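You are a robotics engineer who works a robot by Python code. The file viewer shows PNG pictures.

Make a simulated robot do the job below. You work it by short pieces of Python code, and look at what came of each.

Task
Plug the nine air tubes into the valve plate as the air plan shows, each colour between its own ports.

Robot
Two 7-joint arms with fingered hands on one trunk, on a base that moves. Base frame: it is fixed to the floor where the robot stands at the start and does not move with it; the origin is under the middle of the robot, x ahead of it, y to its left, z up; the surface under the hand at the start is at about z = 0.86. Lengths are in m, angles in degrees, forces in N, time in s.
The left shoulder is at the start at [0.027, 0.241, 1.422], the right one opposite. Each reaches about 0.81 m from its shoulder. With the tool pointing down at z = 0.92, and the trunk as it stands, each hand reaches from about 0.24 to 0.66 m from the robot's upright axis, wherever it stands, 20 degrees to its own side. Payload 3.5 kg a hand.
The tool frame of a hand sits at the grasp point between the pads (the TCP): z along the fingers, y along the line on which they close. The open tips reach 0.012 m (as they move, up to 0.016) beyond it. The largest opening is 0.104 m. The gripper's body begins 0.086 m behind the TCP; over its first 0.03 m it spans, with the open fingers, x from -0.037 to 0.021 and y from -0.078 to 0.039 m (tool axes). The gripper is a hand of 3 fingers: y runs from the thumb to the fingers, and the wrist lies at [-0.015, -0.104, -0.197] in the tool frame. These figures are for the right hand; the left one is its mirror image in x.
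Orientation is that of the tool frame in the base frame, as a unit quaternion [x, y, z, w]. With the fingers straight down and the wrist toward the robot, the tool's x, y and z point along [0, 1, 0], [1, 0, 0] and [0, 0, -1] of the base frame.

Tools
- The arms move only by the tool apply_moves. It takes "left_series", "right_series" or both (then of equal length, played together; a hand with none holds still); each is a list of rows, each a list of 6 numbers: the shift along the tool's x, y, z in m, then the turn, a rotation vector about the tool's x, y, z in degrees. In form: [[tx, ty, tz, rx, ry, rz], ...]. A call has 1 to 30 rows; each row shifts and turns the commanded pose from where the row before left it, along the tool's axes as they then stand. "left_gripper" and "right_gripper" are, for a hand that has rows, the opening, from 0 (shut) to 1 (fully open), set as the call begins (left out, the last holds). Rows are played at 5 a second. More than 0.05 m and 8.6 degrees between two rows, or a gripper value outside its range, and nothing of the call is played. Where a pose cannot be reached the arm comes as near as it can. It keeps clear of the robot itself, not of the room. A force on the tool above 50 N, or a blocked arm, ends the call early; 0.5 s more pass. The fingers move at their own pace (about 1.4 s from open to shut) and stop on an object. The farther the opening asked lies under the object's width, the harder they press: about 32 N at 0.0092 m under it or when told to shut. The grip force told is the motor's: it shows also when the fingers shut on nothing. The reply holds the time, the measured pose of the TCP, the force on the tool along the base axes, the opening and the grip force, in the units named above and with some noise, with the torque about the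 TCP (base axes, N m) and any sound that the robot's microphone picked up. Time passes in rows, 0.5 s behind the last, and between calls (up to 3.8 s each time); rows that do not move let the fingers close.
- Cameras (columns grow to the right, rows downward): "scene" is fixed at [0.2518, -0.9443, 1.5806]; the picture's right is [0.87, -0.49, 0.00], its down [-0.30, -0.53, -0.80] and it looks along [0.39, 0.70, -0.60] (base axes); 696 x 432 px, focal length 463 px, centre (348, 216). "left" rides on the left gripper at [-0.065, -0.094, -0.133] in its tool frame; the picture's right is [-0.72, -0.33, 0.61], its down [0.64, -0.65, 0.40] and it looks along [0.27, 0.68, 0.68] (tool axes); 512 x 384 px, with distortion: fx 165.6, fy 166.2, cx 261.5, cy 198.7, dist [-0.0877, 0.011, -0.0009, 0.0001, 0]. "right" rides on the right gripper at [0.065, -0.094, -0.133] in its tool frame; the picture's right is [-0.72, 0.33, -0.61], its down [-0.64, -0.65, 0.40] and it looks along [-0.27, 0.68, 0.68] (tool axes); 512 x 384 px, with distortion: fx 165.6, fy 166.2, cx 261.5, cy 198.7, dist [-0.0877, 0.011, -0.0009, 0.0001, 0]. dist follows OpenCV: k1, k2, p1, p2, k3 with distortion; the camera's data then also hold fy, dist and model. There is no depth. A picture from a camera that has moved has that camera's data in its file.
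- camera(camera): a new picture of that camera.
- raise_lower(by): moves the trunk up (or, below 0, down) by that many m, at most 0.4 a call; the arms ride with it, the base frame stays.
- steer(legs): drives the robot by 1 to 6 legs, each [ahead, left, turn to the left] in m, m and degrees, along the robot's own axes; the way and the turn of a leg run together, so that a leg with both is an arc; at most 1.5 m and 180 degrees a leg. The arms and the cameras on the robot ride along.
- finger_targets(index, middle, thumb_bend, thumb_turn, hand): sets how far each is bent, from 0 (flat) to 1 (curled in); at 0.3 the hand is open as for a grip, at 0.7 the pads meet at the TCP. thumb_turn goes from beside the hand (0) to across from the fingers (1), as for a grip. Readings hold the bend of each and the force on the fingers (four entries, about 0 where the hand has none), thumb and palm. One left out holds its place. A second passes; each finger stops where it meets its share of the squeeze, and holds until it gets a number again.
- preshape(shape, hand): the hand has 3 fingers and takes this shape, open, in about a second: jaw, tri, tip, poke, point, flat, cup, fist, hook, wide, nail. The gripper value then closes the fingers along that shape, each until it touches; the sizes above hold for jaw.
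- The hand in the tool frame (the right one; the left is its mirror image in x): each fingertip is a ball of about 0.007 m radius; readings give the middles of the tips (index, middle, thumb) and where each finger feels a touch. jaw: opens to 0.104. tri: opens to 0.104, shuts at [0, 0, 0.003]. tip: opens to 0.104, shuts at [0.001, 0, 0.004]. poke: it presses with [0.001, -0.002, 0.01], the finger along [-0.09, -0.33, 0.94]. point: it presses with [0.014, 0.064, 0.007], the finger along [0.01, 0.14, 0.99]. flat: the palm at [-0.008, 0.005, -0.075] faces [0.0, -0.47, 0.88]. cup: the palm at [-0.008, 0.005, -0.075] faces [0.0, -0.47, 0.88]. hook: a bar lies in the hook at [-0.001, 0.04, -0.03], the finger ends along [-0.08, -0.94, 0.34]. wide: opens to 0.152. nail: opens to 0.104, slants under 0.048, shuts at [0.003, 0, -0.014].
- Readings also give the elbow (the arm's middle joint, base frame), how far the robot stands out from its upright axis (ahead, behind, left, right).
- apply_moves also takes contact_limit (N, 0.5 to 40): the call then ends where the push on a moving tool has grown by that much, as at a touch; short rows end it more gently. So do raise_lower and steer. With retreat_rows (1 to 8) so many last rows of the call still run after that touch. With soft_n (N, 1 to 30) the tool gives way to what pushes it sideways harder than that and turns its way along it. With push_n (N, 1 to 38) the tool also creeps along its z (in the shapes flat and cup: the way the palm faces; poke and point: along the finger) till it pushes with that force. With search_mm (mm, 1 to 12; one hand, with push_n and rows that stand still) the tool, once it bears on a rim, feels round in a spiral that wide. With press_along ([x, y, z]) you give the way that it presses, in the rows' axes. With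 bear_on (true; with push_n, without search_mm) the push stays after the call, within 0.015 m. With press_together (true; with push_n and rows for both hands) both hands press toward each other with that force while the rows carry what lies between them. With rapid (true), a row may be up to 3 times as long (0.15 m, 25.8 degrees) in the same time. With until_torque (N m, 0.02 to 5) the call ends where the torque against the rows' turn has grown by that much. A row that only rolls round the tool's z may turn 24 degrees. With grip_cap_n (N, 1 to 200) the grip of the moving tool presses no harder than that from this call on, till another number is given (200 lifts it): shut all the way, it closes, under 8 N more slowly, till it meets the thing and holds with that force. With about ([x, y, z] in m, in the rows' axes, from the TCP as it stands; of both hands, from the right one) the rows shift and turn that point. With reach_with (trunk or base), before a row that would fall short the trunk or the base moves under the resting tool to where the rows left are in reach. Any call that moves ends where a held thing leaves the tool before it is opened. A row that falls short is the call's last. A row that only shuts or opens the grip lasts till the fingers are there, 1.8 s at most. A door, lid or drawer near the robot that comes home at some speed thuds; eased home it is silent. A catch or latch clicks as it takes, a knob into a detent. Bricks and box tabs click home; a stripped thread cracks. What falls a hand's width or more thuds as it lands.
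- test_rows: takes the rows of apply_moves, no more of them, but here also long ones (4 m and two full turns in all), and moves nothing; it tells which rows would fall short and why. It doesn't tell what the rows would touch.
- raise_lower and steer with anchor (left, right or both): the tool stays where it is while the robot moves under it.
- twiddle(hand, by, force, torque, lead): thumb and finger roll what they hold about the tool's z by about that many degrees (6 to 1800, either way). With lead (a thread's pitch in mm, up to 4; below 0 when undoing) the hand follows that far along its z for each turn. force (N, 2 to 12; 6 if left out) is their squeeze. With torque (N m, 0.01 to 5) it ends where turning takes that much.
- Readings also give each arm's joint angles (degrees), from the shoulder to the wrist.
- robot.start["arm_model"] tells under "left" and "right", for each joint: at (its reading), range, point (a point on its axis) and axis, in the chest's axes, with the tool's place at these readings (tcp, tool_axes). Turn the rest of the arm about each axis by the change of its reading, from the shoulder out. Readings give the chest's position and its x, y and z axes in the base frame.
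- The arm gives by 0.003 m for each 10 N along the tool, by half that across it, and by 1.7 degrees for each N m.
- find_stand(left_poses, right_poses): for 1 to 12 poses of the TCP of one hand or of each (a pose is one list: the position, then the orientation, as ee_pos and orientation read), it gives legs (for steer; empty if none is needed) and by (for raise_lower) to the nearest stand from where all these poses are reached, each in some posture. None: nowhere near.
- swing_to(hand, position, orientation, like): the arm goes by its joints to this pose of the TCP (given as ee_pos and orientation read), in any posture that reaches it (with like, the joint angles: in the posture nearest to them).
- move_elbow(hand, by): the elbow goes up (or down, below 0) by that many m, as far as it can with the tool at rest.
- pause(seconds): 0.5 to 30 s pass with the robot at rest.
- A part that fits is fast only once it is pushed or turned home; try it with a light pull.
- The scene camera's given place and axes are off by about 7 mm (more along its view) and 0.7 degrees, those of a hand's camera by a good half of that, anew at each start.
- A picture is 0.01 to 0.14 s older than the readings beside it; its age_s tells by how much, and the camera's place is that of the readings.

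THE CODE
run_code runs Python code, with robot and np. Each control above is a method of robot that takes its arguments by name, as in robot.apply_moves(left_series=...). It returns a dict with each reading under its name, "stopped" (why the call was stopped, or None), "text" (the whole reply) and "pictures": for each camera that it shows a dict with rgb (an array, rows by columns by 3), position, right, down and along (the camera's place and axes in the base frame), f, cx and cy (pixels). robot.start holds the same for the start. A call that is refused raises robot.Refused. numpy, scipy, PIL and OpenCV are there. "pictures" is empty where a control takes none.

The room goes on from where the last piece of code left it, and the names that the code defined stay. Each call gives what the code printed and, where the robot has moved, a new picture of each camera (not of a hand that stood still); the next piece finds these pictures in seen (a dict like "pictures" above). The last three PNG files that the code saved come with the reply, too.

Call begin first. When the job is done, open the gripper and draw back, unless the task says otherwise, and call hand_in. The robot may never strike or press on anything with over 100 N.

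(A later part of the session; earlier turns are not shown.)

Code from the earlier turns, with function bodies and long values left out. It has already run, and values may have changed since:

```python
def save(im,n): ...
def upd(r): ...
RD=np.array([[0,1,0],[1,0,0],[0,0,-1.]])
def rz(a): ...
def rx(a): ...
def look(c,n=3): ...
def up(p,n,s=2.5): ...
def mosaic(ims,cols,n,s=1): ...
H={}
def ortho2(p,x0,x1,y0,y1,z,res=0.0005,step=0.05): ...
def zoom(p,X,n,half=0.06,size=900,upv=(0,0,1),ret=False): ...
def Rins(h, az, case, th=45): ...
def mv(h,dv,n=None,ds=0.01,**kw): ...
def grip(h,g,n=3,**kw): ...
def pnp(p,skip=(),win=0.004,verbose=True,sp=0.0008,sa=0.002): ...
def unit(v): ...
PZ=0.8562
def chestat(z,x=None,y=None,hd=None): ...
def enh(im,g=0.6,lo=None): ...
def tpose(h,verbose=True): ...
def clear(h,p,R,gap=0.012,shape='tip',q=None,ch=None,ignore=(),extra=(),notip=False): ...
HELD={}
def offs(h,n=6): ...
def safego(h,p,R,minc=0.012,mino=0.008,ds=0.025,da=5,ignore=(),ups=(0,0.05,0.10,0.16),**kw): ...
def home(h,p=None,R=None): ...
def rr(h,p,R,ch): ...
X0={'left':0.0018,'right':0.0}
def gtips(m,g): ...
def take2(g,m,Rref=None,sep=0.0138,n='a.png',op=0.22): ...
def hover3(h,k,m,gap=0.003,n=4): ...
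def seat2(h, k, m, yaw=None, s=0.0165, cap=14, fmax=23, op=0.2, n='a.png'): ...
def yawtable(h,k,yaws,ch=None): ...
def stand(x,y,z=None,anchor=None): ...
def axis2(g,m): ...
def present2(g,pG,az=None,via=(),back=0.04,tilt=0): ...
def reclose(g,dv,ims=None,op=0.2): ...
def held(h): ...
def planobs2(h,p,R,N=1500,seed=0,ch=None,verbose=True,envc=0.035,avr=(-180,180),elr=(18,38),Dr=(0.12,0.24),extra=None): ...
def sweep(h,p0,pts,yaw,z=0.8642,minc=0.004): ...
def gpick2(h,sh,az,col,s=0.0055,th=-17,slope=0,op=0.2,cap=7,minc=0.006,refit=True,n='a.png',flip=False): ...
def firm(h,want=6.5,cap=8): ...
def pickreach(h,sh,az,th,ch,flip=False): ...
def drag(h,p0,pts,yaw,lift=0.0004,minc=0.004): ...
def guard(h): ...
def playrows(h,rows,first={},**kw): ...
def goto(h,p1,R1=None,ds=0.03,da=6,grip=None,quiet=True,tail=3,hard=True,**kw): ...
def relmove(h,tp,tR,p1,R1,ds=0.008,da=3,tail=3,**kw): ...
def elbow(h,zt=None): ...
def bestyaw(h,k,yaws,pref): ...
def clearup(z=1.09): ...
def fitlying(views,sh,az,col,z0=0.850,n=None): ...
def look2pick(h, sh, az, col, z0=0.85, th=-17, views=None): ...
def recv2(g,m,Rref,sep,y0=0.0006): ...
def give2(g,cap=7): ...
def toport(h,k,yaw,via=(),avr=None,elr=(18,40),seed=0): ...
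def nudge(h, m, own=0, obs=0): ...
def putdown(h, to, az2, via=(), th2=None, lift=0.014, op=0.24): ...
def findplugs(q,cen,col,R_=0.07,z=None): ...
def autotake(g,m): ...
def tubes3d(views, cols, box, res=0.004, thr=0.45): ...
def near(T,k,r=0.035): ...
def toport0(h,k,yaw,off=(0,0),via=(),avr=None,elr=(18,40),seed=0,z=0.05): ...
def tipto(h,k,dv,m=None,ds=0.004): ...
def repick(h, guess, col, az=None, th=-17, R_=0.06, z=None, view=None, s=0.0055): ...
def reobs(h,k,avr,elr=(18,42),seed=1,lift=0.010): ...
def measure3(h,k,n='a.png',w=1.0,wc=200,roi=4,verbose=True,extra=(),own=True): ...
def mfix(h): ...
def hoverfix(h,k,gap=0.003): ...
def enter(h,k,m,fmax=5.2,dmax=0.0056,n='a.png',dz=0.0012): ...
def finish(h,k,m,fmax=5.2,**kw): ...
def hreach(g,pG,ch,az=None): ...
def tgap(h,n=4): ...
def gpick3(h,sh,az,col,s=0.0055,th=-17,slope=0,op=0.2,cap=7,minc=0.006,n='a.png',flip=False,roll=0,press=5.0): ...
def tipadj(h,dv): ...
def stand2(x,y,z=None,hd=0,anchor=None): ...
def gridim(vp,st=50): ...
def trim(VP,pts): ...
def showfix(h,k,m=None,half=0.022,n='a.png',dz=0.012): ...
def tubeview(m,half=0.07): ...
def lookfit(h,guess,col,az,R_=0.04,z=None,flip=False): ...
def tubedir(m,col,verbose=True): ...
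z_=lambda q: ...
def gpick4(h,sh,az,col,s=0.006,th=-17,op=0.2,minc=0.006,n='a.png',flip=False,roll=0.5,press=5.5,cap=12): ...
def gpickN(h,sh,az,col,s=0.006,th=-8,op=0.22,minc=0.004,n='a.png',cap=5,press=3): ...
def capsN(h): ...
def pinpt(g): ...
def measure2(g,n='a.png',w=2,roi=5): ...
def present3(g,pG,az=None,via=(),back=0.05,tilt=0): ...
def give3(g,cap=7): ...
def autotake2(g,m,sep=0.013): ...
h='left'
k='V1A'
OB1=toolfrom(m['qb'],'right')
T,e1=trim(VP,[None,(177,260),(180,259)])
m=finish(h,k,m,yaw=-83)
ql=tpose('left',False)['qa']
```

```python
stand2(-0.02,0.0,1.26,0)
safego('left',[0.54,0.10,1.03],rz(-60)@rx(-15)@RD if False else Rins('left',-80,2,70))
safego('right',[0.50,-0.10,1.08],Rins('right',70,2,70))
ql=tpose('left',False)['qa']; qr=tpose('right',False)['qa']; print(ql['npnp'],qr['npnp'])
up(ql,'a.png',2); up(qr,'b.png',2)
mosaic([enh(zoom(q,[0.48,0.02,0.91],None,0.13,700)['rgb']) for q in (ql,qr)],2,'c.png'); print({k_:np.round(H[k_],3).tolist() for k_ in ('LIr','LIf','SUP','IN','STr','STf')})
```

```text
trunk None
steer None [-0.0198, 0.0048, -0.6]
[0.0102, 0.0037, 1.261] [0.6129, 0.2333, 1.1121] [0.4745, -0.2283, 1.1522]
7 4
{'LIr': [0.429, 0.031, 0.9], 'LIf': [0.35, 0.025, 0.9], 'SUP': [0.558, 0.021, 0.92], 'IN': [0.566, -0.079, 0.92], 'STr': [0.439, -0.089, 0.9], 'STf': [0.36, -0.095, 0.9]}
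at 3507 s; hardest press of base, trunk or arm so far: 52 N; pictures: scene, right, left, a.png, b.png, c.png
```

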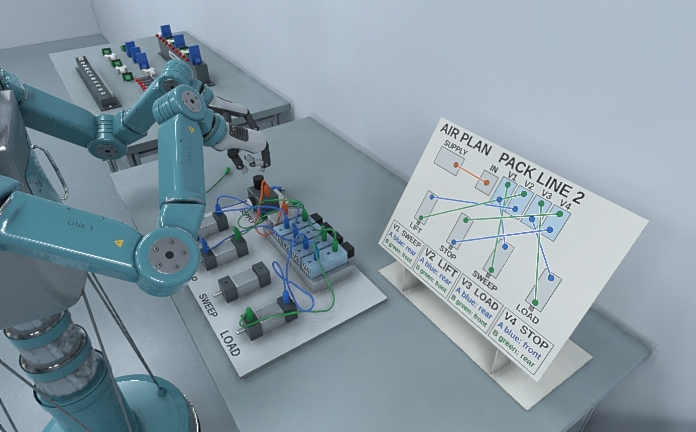

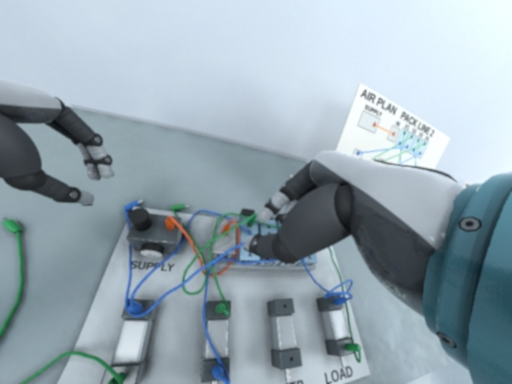

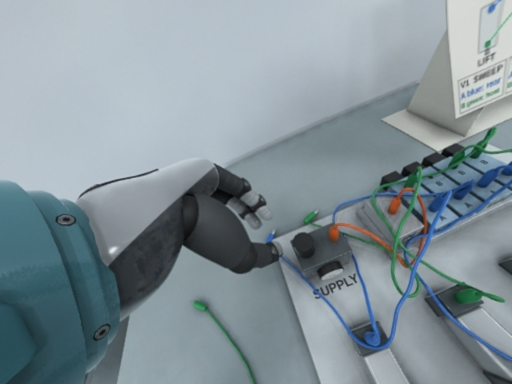

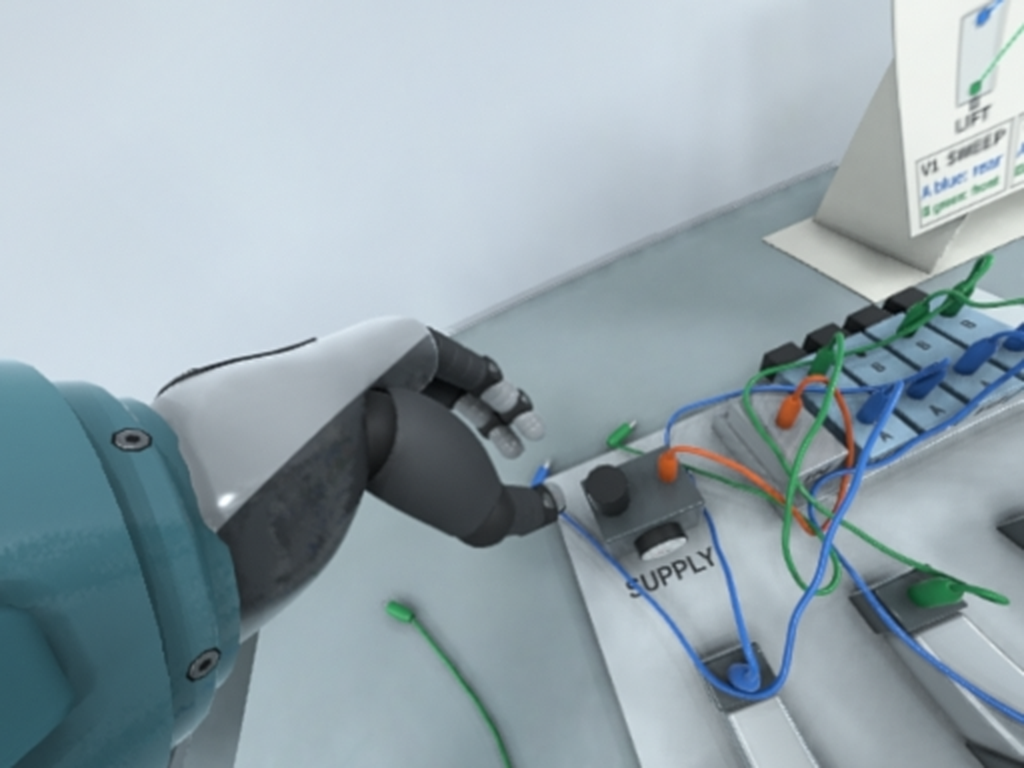

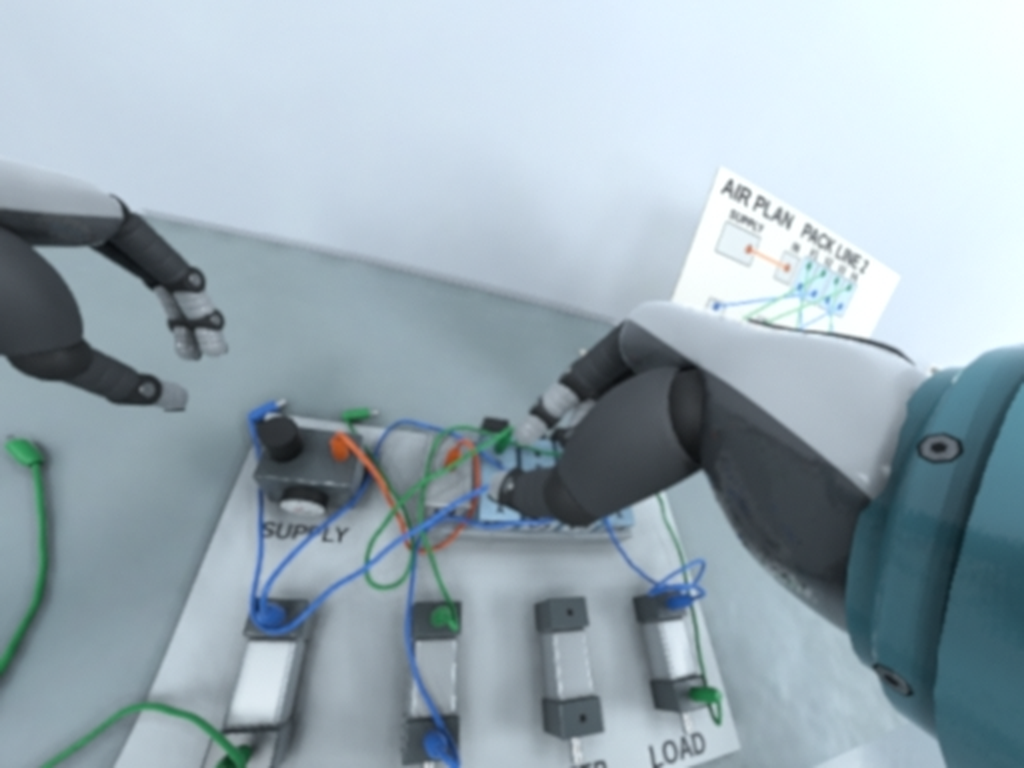

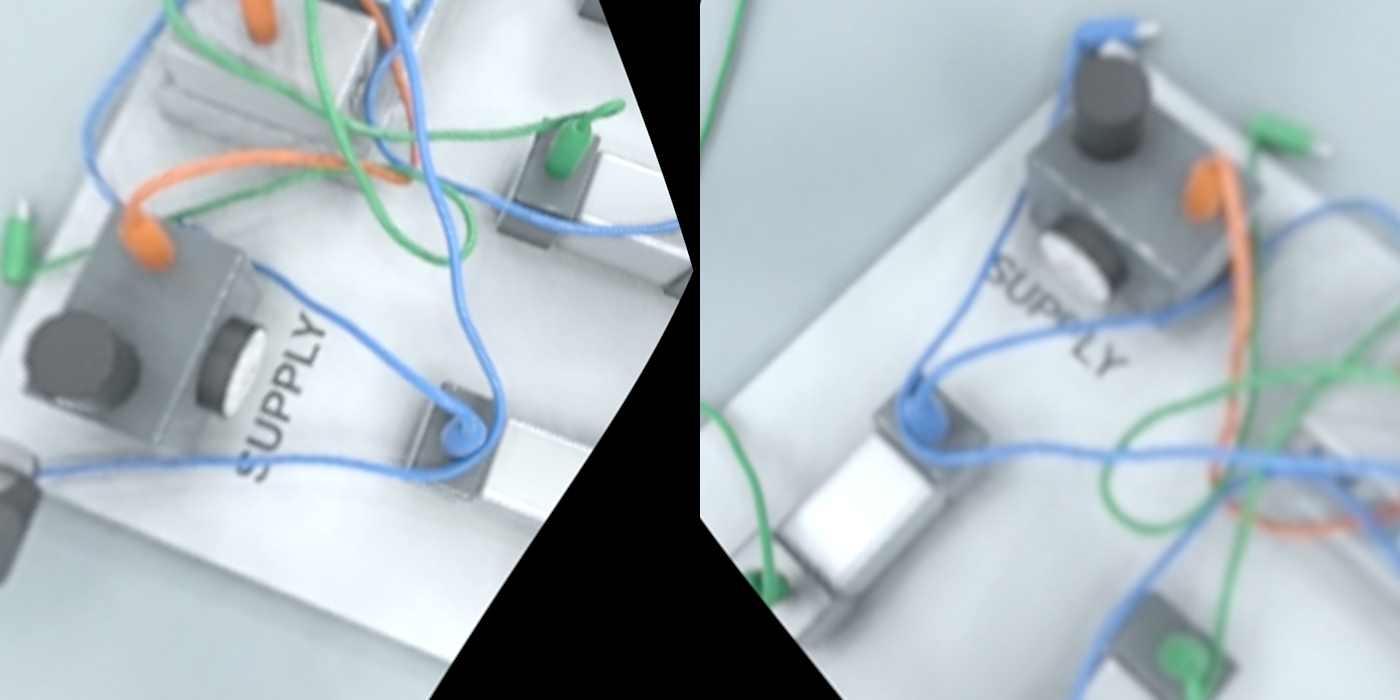

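```python
import inspect
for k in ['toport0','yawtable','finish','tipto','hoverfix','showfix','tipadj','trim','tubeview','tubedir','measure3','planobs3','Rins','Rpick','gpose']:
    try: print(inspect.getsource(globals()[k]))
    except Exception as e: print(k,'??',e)
qs=look('scene',3); ql=look('left',3); qr=look('right',3)
up(qs,'a.png',2); up(ql,'b.png',2.5); up(qr,'c.png',2.5)
```

```text
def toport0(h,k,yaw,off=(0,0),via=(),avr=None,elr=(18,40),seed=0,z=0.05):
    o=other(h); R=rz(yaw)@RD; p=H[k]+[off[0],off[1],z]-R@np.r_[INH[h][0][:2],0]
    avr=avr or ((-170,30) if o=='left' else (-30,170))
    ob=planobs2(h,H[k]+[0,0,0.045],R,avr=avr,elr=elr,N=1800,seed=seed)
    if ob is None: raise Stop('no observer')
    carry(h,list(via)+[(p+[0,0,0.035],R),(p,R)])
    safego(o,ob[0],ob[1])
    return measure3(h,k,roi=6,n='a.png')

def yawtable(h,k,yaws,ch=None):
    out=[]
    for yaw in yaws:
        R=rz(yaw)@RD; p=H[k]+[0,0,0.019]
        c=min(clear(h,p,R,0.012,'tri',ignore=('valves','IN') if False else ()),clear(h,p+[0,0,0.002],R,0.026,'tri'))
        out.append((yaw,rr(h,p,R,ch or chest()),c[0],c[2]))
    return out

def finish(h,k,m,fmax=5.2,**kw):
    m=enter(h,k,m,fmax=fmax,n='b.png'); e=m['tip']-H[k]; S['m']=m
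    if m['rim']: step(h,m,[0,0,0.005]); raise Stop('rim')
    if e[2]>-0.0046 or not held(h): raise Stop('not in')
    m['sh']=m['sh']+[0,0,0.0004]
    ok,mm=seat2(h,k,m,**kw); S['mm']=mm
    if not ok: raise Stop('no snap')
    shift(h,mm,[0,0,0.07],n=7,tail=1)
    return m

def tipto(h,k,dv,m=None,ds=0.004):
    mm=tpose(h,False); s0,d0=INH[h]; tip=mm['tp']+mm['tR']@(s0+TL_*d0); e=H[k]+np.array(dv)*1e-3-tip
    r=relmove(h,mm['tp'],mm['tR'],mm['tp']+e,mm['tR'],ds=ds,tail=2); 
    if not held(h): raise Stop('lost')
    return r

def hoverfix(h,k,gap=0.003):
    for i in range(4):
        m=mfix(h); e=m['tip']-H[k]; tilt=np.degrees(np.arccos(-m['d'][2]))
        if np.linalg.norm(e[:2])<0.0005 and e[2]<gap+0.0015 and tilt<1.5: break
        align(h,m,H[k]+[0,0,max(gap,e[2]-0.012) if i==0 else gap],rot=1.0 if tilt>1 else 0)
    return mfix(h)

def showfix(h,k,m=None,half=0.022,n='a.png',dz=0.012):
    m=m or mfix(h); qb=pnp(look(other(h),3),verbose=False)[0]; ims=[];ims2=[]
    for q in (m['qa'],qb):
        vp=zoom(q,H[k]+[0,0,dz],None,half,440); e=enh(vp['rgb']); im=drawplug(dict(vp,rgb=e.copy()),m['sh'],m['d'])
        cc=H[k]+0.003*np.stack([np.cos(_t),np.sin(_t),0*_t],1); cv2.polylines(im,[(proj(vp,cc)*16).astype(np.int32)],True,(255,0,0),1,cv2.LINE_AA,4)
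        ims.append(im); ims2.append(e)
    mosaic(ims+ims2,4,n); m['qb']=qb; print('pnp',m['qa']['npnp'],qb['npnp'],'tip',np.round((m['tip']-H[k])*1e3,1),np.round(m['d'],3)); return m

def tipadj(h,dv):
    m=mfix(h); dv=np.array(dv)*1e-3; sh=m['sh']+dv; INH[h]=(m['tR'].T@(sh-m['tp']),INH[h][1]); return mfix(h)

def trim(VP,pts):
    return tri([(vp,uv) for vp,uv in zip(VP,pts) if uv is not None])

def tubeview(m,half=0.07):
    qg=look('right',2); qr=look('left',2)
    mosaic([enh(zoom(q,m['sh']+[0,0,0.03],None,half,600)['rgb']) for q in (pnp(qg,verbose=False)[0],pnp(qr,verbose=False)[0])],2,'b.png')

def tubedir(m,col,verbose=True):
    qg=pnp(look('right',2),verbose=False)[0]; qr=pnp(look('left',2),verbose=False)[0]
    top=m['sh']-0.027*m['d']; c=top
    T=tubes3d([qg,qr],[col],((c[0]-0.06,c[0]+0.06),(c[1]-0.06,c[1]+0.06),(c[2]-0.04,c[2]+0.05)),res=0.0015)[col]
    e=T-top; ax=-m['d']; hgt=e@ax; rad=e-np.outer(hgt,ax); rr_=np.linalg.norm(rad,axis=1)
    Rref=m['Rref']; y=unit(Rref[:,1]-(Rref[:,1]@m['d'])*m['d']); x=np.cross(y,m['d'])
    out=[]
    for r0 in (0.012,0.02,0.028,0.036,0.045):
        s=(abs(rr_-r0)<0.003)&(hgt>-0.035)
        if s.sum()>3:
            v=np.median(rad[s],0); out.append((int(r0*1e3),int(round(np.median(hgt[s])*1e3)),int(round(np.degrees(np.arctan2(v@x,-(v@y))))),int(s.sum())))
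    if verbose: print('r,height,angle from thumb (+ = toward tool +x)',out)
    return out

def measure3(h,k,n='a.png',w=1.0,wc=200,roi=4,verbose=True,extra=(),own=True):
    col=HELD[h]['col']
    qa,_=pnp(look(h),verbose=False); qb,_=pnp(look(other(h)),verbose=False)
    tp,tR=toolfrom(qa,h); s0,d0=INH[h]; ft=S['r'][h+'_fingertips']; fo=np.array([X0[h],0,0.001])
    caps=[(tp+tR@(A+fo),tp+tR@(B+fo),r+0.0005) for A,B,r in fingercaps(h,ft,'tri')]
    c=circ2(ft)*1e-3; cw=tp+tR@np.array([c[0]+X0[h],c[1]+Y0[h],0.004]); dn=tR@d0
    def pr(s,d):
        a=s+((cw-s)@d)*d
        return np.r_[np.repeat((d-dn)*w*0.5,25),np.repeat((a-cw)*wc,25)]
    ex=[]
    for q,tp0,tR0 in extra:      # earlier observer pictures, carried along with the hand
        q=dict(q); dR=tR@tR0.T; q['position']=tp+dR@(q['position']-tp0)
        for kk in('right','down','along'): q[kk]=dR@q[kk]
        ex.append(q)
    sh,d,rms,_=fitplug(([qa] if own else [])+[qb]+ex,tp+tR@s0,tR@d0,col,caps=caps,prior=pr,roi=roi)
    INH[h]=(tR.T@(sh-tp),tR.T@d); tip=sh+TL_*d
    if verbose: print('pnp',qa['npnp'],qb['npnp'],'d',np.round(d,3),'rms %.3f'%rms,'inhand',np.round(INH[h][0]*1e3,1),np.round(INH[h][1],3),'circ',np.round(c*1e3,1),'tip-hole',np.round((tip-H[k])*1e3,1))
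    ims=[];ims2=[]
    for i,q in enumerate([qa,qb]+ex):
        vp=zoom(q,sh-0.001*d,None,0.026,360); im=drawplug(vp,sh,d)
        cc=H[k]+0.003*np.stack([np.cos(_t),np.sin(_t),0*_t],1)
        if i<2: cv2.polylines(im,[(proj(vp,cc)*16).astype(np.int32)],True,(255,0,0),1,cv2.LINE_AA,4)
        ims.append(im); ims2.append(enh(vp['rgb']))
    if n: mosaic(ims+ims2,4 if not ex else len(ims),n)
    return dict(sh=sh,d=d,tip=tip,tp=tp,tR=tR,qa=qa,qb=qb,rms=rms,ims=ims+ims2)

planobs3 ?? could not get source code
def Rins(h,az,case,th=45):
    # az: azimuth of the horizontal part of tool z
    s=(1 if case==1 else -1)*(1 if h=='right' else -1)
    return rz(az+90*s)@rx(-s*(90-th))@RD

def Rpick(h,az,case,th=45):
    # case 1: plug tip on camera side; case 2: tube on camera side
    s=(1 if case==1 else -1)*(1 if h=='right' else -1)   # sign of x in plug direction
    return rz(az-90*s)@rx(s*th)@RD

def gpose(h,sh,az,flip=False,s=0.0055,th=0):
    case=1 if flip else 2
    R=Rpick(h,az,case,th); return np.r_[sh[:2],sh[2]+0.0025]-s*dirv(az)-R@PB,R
at 3507 s; hardest press of base, trunk or arm so far: 52 N; pictures: a.png, b.png, c.png
```

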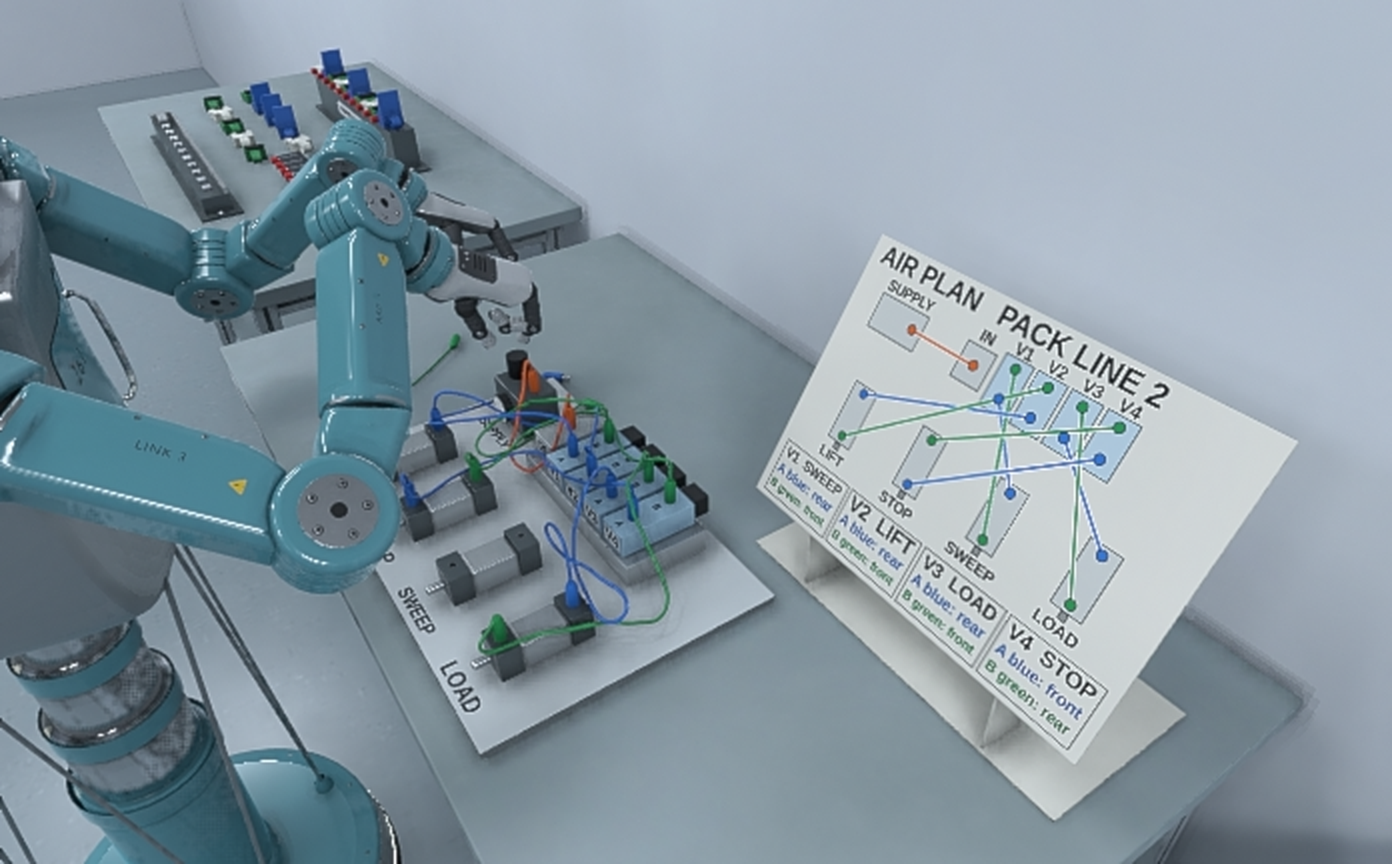

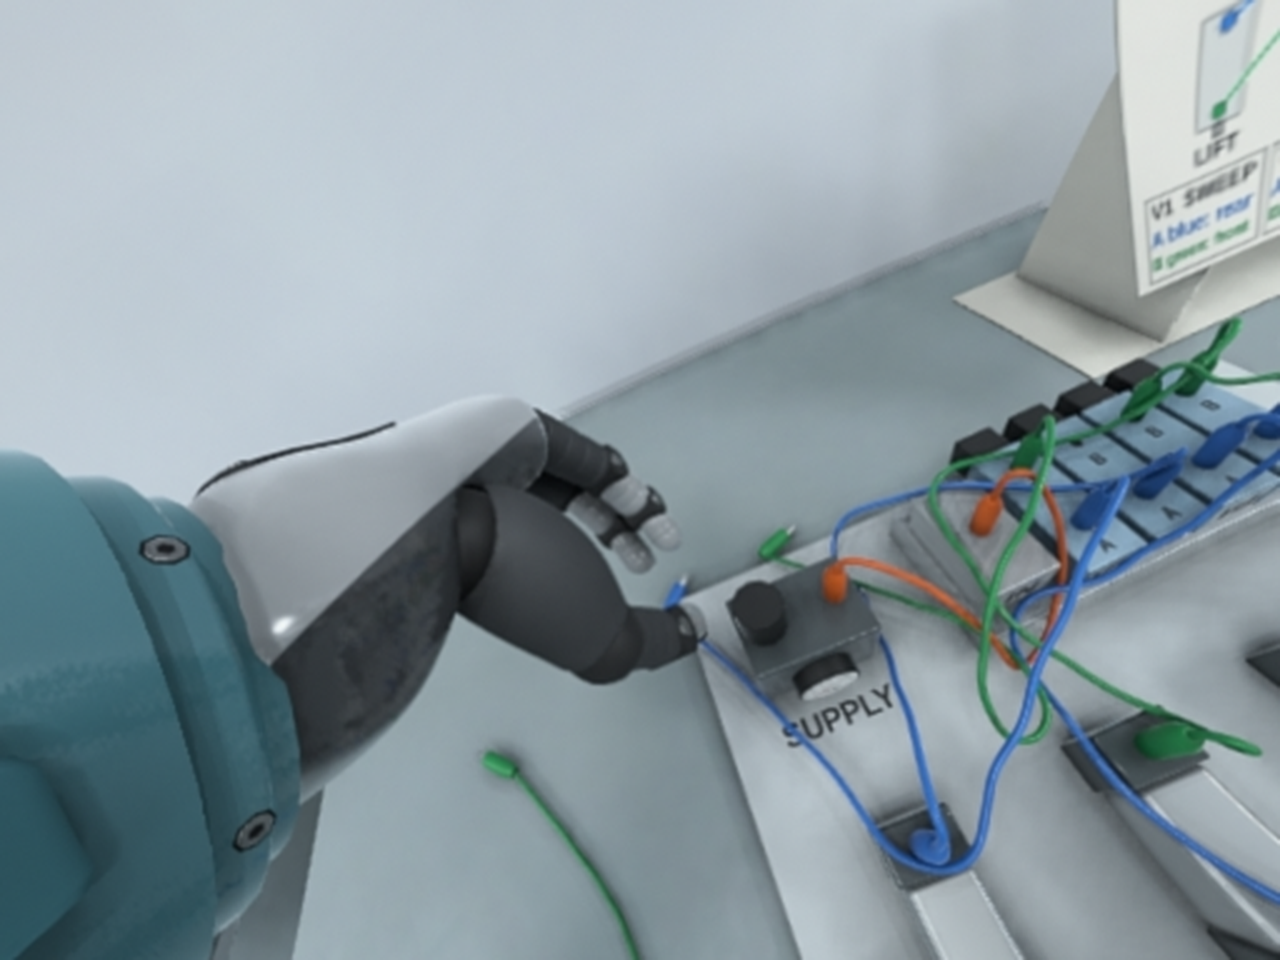

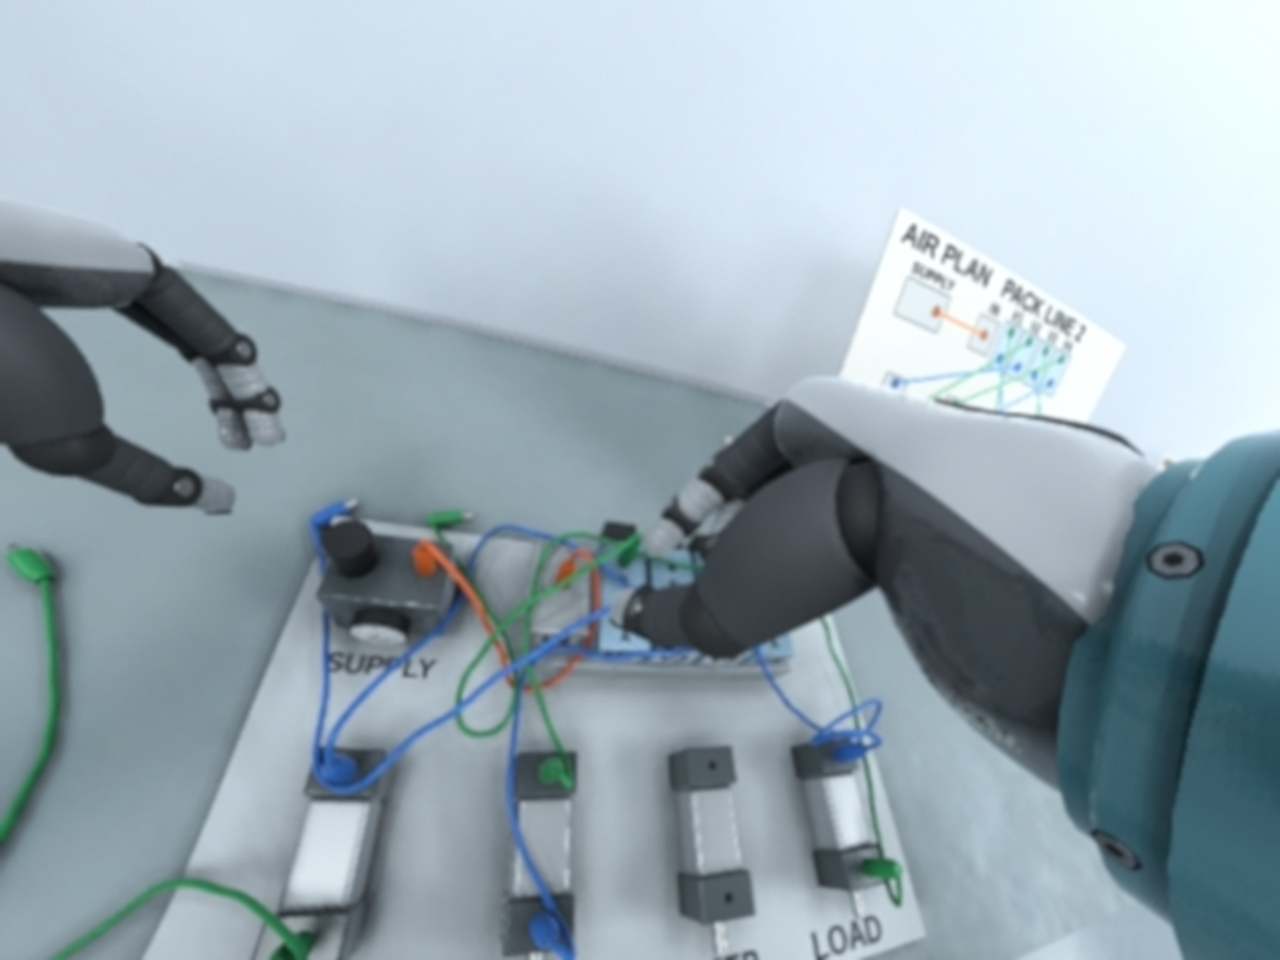

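```python
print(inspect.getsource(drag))
qa=pnp(ql,verbose=True)[0]; qb=pnp(qr,verbose=True)[0]
mosaic([ortho2(q,0.40,0.70,-0.02,0.28,0.862,0.0004,0.025) for q in (qa,qb)],2,'a.png')
T=tubes3d([qa,qb],['blue'],((0.40,0.68),(0.04,0.18),(0.85,0.94)),res=0.002)['blue']
for x in np.arange(0.41,0.67,0.015):
    s=abs(T[:,0]-x)<0.002
    if s.any(): print(round(x,3),np.round(np.median(T[s],0),3),s.sum(),np.round(T[s].std(0),3))
```

```text
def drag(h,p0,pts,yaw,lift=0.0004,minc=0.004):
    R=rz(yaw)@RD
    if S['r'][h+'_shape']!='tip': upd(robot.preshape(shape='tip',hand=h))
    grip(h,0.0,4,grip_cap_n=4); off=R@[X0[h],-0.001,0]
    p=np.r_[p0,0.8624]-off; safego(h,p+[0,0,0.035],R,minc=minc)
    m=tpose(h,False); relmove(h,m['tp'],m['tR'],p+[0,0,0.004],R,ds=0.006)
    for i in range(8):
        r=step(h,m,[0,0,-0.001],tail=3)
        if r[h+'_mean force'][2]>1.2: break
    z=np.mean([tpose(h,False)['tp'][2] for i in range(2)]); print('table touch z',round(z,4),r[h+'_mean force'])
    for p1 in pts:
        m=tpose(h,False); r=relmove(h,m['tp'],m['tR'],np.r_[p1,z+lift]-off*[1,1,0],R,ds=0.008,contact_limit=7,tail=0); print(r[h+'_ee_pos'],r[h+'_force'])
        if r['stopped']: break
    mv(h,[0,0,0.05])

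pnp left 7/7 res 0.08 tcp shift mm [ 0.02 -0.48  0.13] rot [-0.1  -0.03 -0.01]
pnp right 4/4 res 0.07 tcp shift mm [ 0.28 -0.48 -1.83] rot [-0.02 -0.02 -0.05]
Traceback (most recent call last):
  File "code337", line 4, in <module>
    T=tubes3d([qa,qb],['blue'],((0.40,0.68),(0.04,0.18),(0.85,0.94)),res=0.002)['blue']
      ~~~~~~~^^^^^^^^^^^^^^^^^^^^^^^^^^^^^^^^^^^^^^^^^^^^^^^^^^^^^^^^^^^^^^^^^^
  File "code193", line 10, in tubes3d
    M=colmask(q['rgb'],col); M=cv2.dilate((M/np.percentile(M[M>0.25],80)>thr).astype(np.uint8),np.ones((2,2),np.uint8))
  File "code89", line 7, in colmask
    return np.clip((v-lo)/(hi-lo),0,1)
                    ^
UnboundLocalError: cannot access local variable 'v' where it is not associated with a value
at 3507 s; hardest press of base, trunk or arm so far: 52 N; pictures: a.png
```

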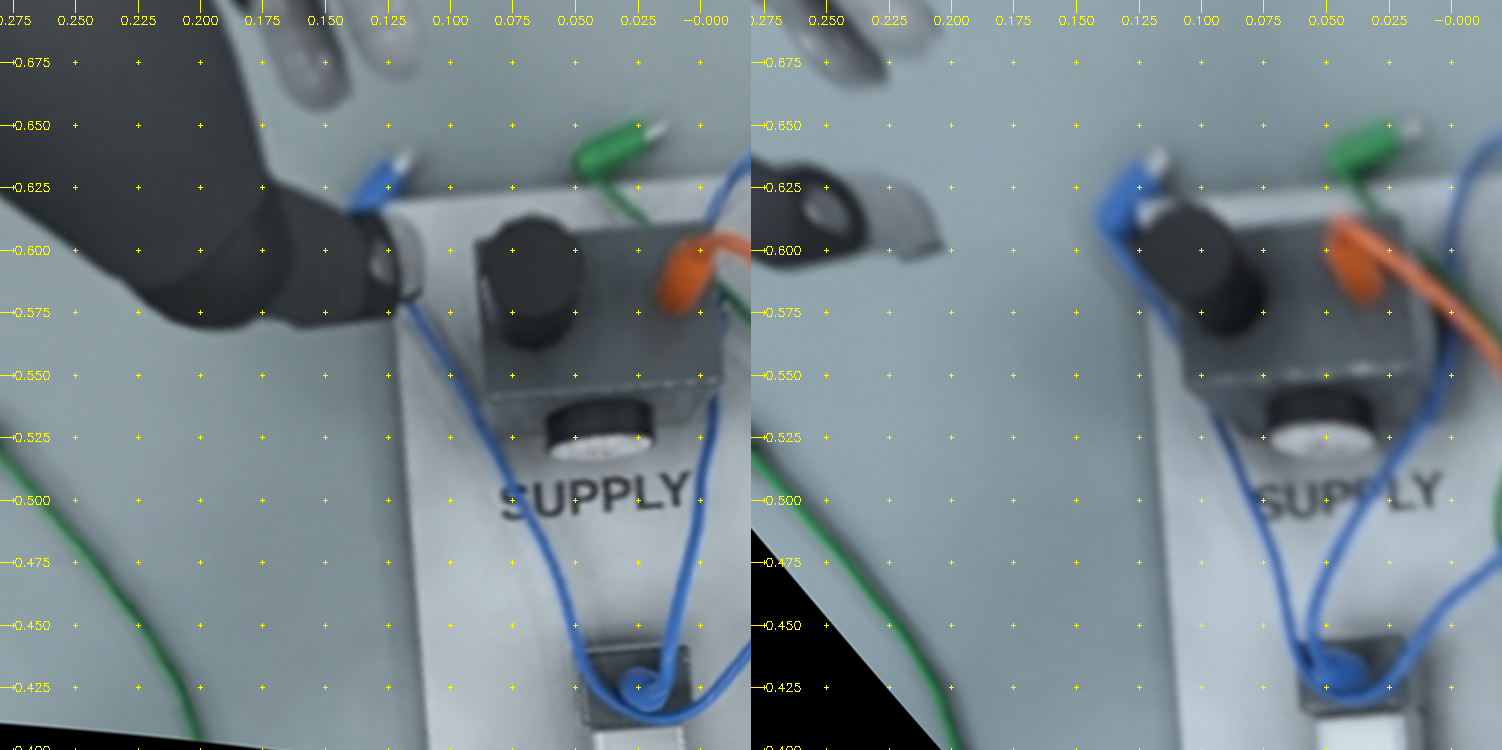

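```python
for ch,lab in((chestat(1.22,0.05,0.0,0),'b .05,0'),(chestat(1.22,0.05,-0.1,0),'b .05,-.1')):
  for yaw in (-90,-75,-60,-45,-30,0,20):
    R=rz(yaw)@RD
    print(lab,yaw,[ (clear('left',np.r_[p,0.8624],R,0.0,'tip'),rr('left',np.r_[p,0.8624],R,ch)) for p in((0.640,0.09),(0.62,0.2))])
```

```text
b .05,0 -90 [((1.4, 'tip', 'table'), 32), ((1.4, 'tip', 'table'), 47)]
b .05,0 -75 [((1.4, 'tip', 'table'), 39), ((1.4, 'tip', 'table'), 43)]
b .05,0 -60 [((1.4, 'tip', 'table'), 48), ((1.4, 'tip', 'table'), 49)]
b .05,0 -45 [((1.4, 'tip', 'table'), 50), ((1.4, 'tip', 'table'), 58)]
b .05,0 -30 [((1.1, 'tip', 'plate'), 47), ((1.4, 'tip', 'table'), 50)]
b .05,0 0 [((-1.0, 'f', 'knob'), 35), ((1.4, 'tip', 'table'), 38)]
b .05,0 20 [((-0.0, 'tip', 'plate'), 26), ((1.4, 'tip', 'table'), 27)]
b .05,-.1 -90 [((1.4, 'tip', 'table'), 34), ((1.4, 'tip', 'table'), 28)]
b .05,-.1 -75 [((1.4, 'tip', 'table'), 42), ((1.4, 'tip', 'table'), 50)]
b .05,-.1 -60 [((1.4, 'tip', 'table'), 49), ((1.4, 'tip', 'table'), 45)]
b .05,-.1 -45 [((1.4, 'tip', 'table'), 57), ((1.4, 'tip', 'table'), 64)]
b .05,-.1 -30 [((1.1, 'tip', 'plate'), 58), ((1.4, 'tip', 'table'), 60)]
b .05,-.1 0 [((-1.0, 'f', 'knob'), 39), ((1.4, 'tip', 'table'), 50)]
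b .05,-.1 20 [((-0.0, 'tip', 'plate'), 29), ((1.4, 'tip', 'table'), 33)]
at 3507 s; hardest press of base, trunk or arm so far: 52 N; pictures: none, as the robot has not moved
```

```python
clearup(1.08)
stand2(0.04,-0.03,1.24,0)
h='left'; R=rz(-45)@RD
upd(robot.preshape(shape='tip',hand=h)); grip(h,0.0,4,grip_cap_n=4); off=R@[X0[h],-0.001,0]
p=np.r_[0.641,0.088,0.8636]-off; safego(h,p+[0,0,0.035],R,minc=0.004)
m=tpose(h,False); relmove(h,m['tp'],m['tR'],p+[0,0,0.012],R)
m=tpose(h,False); r=relmove(h,m['tp'],m['tR'],p,R,ds=0.004,contact_limit=4); print(r['stopped'],r[h+'_force'])
m=tpose(h,False); print(m['tp'],m['qa']['npnp'])
ims=[zoom(m['qa'],[0.63,0.12,0.856],None,0.05,500)['rgb']]
for p1 in((0.637,0.115),(0.630,0.135)):
    m=tpose(h,False); r=relmove(h,m['tp'],m['tR'],np.r_[p1,0.8636]-off,R,ds=0.005,contact_limit=5,tail=1); print(r['stopped'],r[h+'_force'])
    m=tpose(h,False); ims.append(zoom(m['qa'],[0.63,0.14,0.856],None,0.05,500)['rgb'])
    if r['stopped']: break
mosaic(ims,3,'a.png')
```

```text
steer None [0.0401, -0.031, -0.8]
trunk None
[0.0751, -0.0325, 1.2412] [0.6011, 0.0638, 1.0611] [0.5574, -0.1342, 1.0614]
STOP stopped in row 6 (left hand): the force on the tool changed by as much as was asked; the commanded pose now lies on the row's line, as far along as the tool got
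stopped in row 6 (left hand): the force on the tool changed by as much as was asked; the commanded pose now lies on the row's line, as far along as the tool got [-0.2, 0.7, 0.1]
[0.6399 0.086  0.863 ] 0
None [-0.1, 1.3, 1.0]
None [-0.5, 0.8, 0.2]
at 3535 s; hardest press of base, trunk or arm so far: 52 N; pictures: scene, right, left, a.png
```

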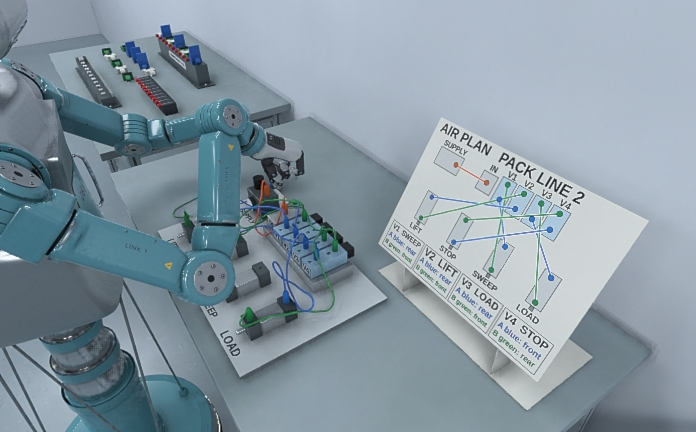

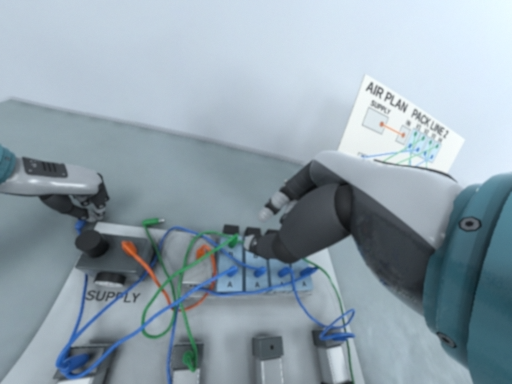

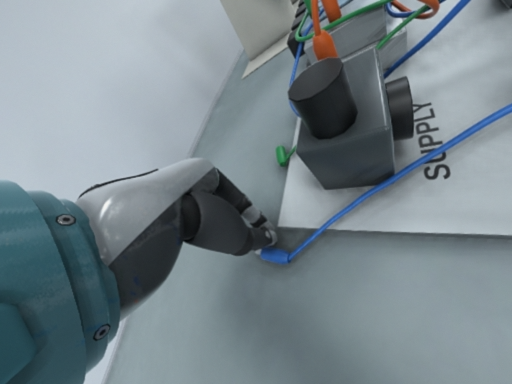

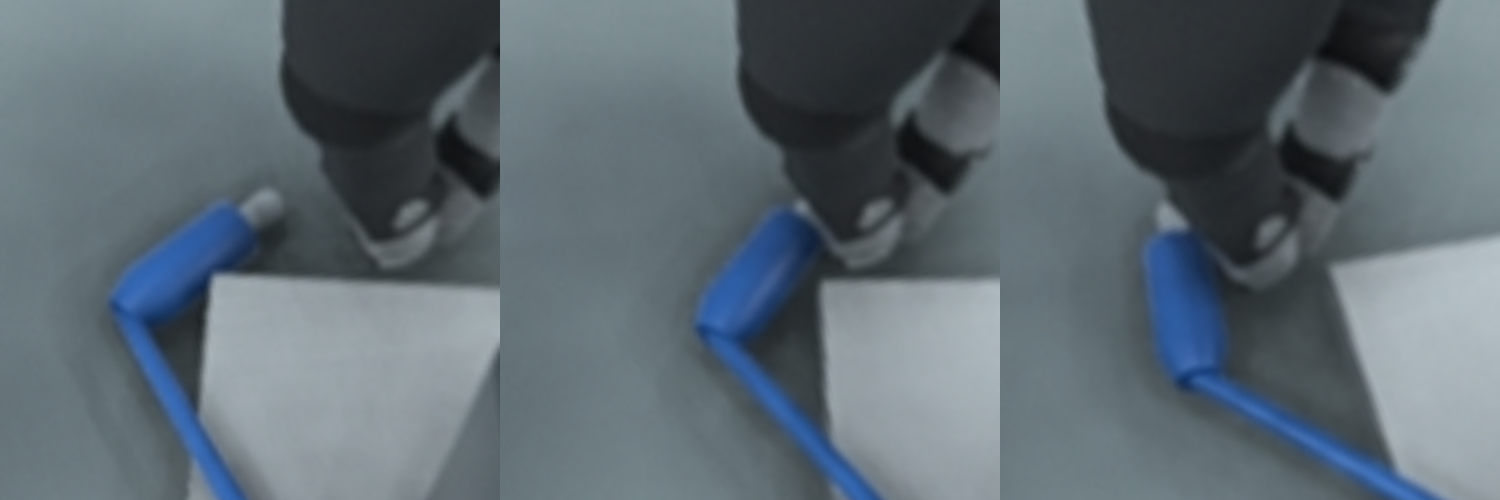

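```python
ims=[]
for p1 in((0.620,0.160),(0.608,0.183),(0.596,0.203)):
    m=tpose(h,False); r=relmove(h,m['tp'],m['tR'],np.r_[p1,0.8636]-off,R,ds=0.005,contact_limit=5,tail=1); print(r['stopped'],r[h+'_force'])
    m=tpose(h,False); ims.append(zoom(m['qa'],np.r_[p1,0.856],None,0.05,500)['rgb'])
    if r['stopped']: break
mv(h,[0.003,-0.008,0]); mv(h,[0,0,0.06])
mosaic(ims,3,'a.png')
m=tpose(h,False); save(ortho2(m['qa'],0.40,0.70,0.02,0.36,0.856,0.0004,0.025),'b.png')
```

```text
None [0.5, -0.3, 1.0]
None [-0.2, 0.0, -0.7]
None [0.5, 0.8, 0.4]
at 3554 s; hardest press of base, trunk or arm so far: 52 N; pictures: scene, left, a.png, b.png
```

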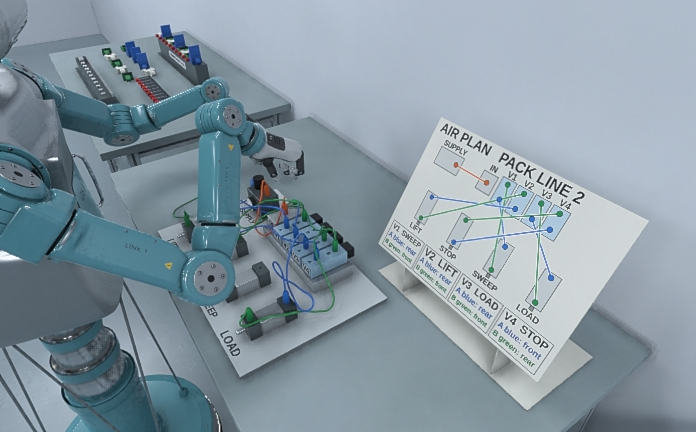

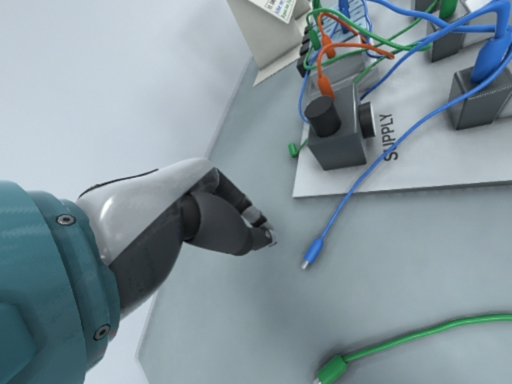

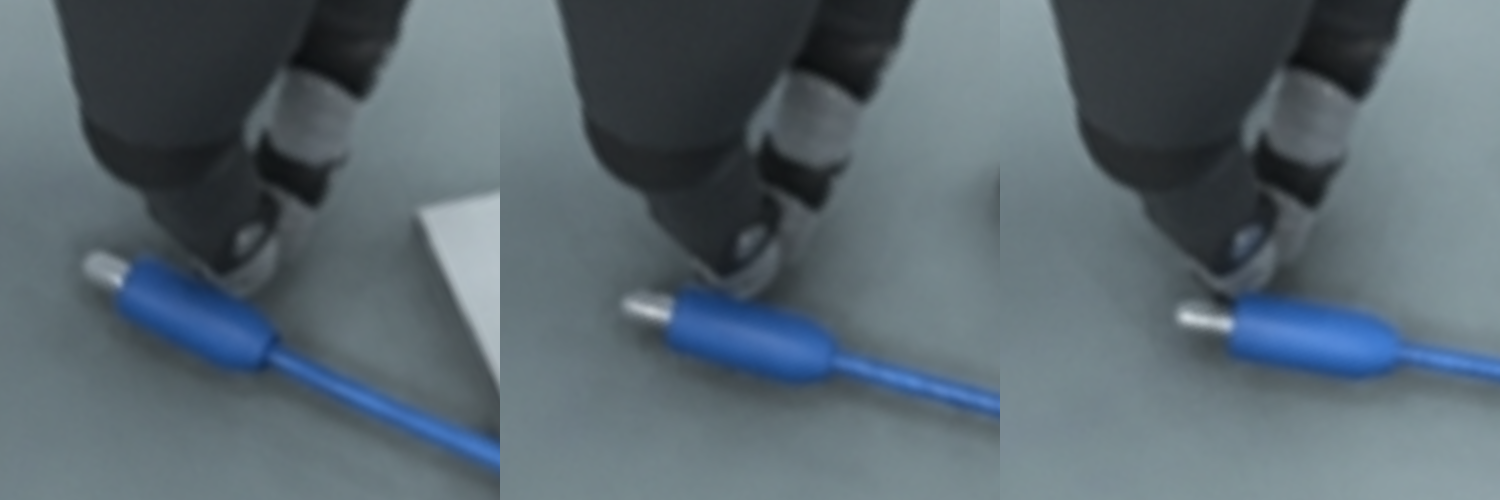

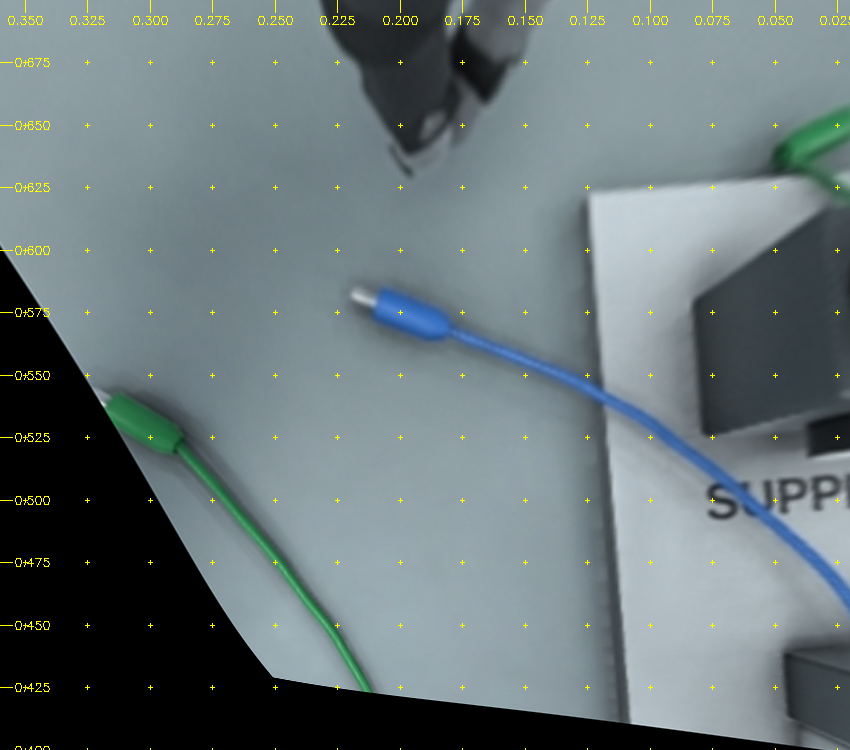

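```python
for b in((0.04,-0.03),(0.02,-0.03),(0.0,0.0),(0.04,0.05)):
    for z in (1.22,1.26):
        ch=chestat(z,b[0],b[1],0); print(b,z,pickreach('left',[0.579,0.21],70,-8,ch),hreach('left',[0.49,-0.05,1.05],ch))
s2,a2=lookfit('left',[0.579,0.210,PZ],'b',70)
```

```text
(0.04, -0.03) 1.22 48 (34, 31, 31)
(0.04, -0.03) 1.26 55 (41, 33, 32)
(0.02, -0.03) 1.22 51 (36, 36, 36)
(0.02, -0.03) 1.26 57 (46, 38, 37)
(0.0, 0.0) 1.22 58 (44, 40, 39)
(0.0, 0.0) 1.26 59 (52, 43, 42)
(0.04, 0.05) 1.22 46 (38, 30, 31)
(0.04, 0.05) 1.26 51 (44, 32, 32)
pnp 2 [([0.578, 0.206, 0.856], 70, 358)]
[0.5787 0.2074 0.8562] 68.9 0.12
at 3559 s; hardest press of base, trunk or arm so far: 52 N; pictures: scene, left, b.png
```

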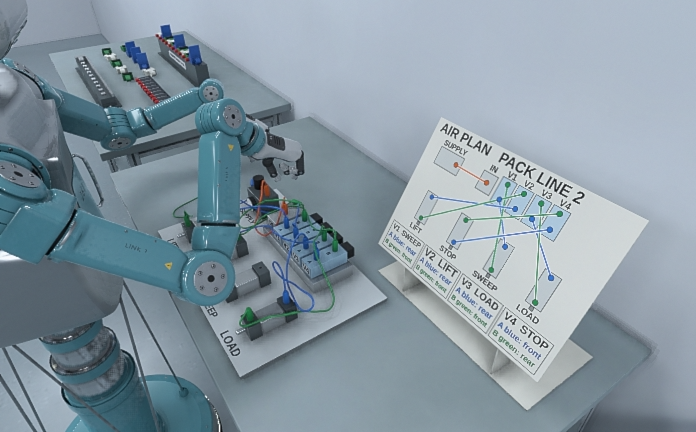

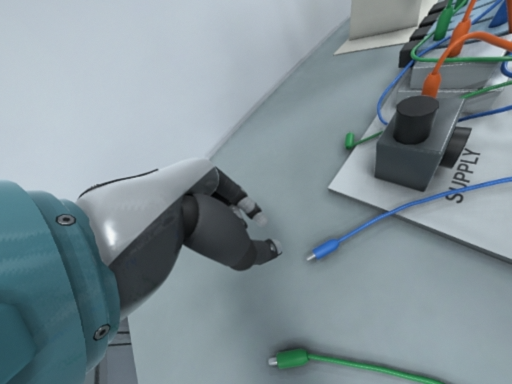

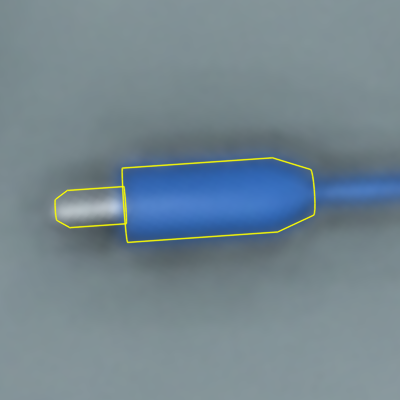

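```python
mv('left',[0,0,0.03]); stand2(0.015,-0.02,1.26,0)
s2,a2=lookfit('left',s2,'b',a2)
h='left'
gpickN(h,s2,a2,'b',s=0.0055,th=-8); HELD[h]['s']=0.0055
grip(h,0.0,3,grip_cap_n=7); offs(h)
```

```text
trunk None
steer None [0.012, -0.02, -0.8]
[0.0457, -0.0197, 1.2594] [0.5847, 0.2368, 0.9636] [0.5312, -0.1227, 1.0802]
pnp 2 [([0.579, 0.206, 0.856], 69, 370)]
[0.5788 0.2072 0.8562] 69.1 0.12
[[-0.003, 0.0184, -0.0138], [0.0094, -0.0034, -0.0469], [-0.0033, -0.0203, -0.015]]
touch True [ 1.3  1.2 -1.6] [0.4, 0.1, 0.1, 0.0, 4.4, 0.1] [-0.6, 0.0, 4.6] [[-0.002, 0.0177, -0.0073], None, [0.0018, -0.0211, -0.0076]]
closed tips=[[-0.0041, 0.01, -0.0142], [0.0088, -0.0046, -0.0552], [-0.0021, -0.0135, -0.0153]] ff=[6.1, 0.0, 0.1, 0.0, 5.8, 0.0] g=4.8 w=0.0087 F=[-0.3, 0.9, 3.4] [[-0.0035, 0.0076, -0.0116], None, [-0.0023, -0.0073, -0.0131]]
tips=[[-0.0041, 0.01, -0.0142], [0.0095, -0.0033, -0.0561], [-0.0022, -0.0136, -0.0151]] ff=[4.0, 0.0, 0.1, 0.0, 3.9, 0.0] g=5.4 w=0.0082 F=[-0.2, 1.1, -0.1] [[-0.0048, 0.0049, -0.0135], None, [-0.0028, -0.0066, -0.0147]]
contact offset mm (index,thumb) [ 0.3 -0.2] plug offset ~0.2 gap 23.6 Tn [-14.3 -15.4] Cn [-14.6 -15.3] Ty [ 5.2 -7.1] [4.0, 0.1, 0.1, 0.1, 3.8, 0.1]
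contact offset mm (index,thumb) [-1.4  0. ] plug offset ~-1.4 gap 23.1 Tn [-14.6 -15.3] Cn [-13.2 -15.3] Ty [ 5.  -7.9] [6.0, 0.0, 0.0, 0.1, 6.0, 0.1]
at 3582 s; hardest press of base, trunk or arm so far: 52 N; pictures: scene, right, left, b.png, a.png
```

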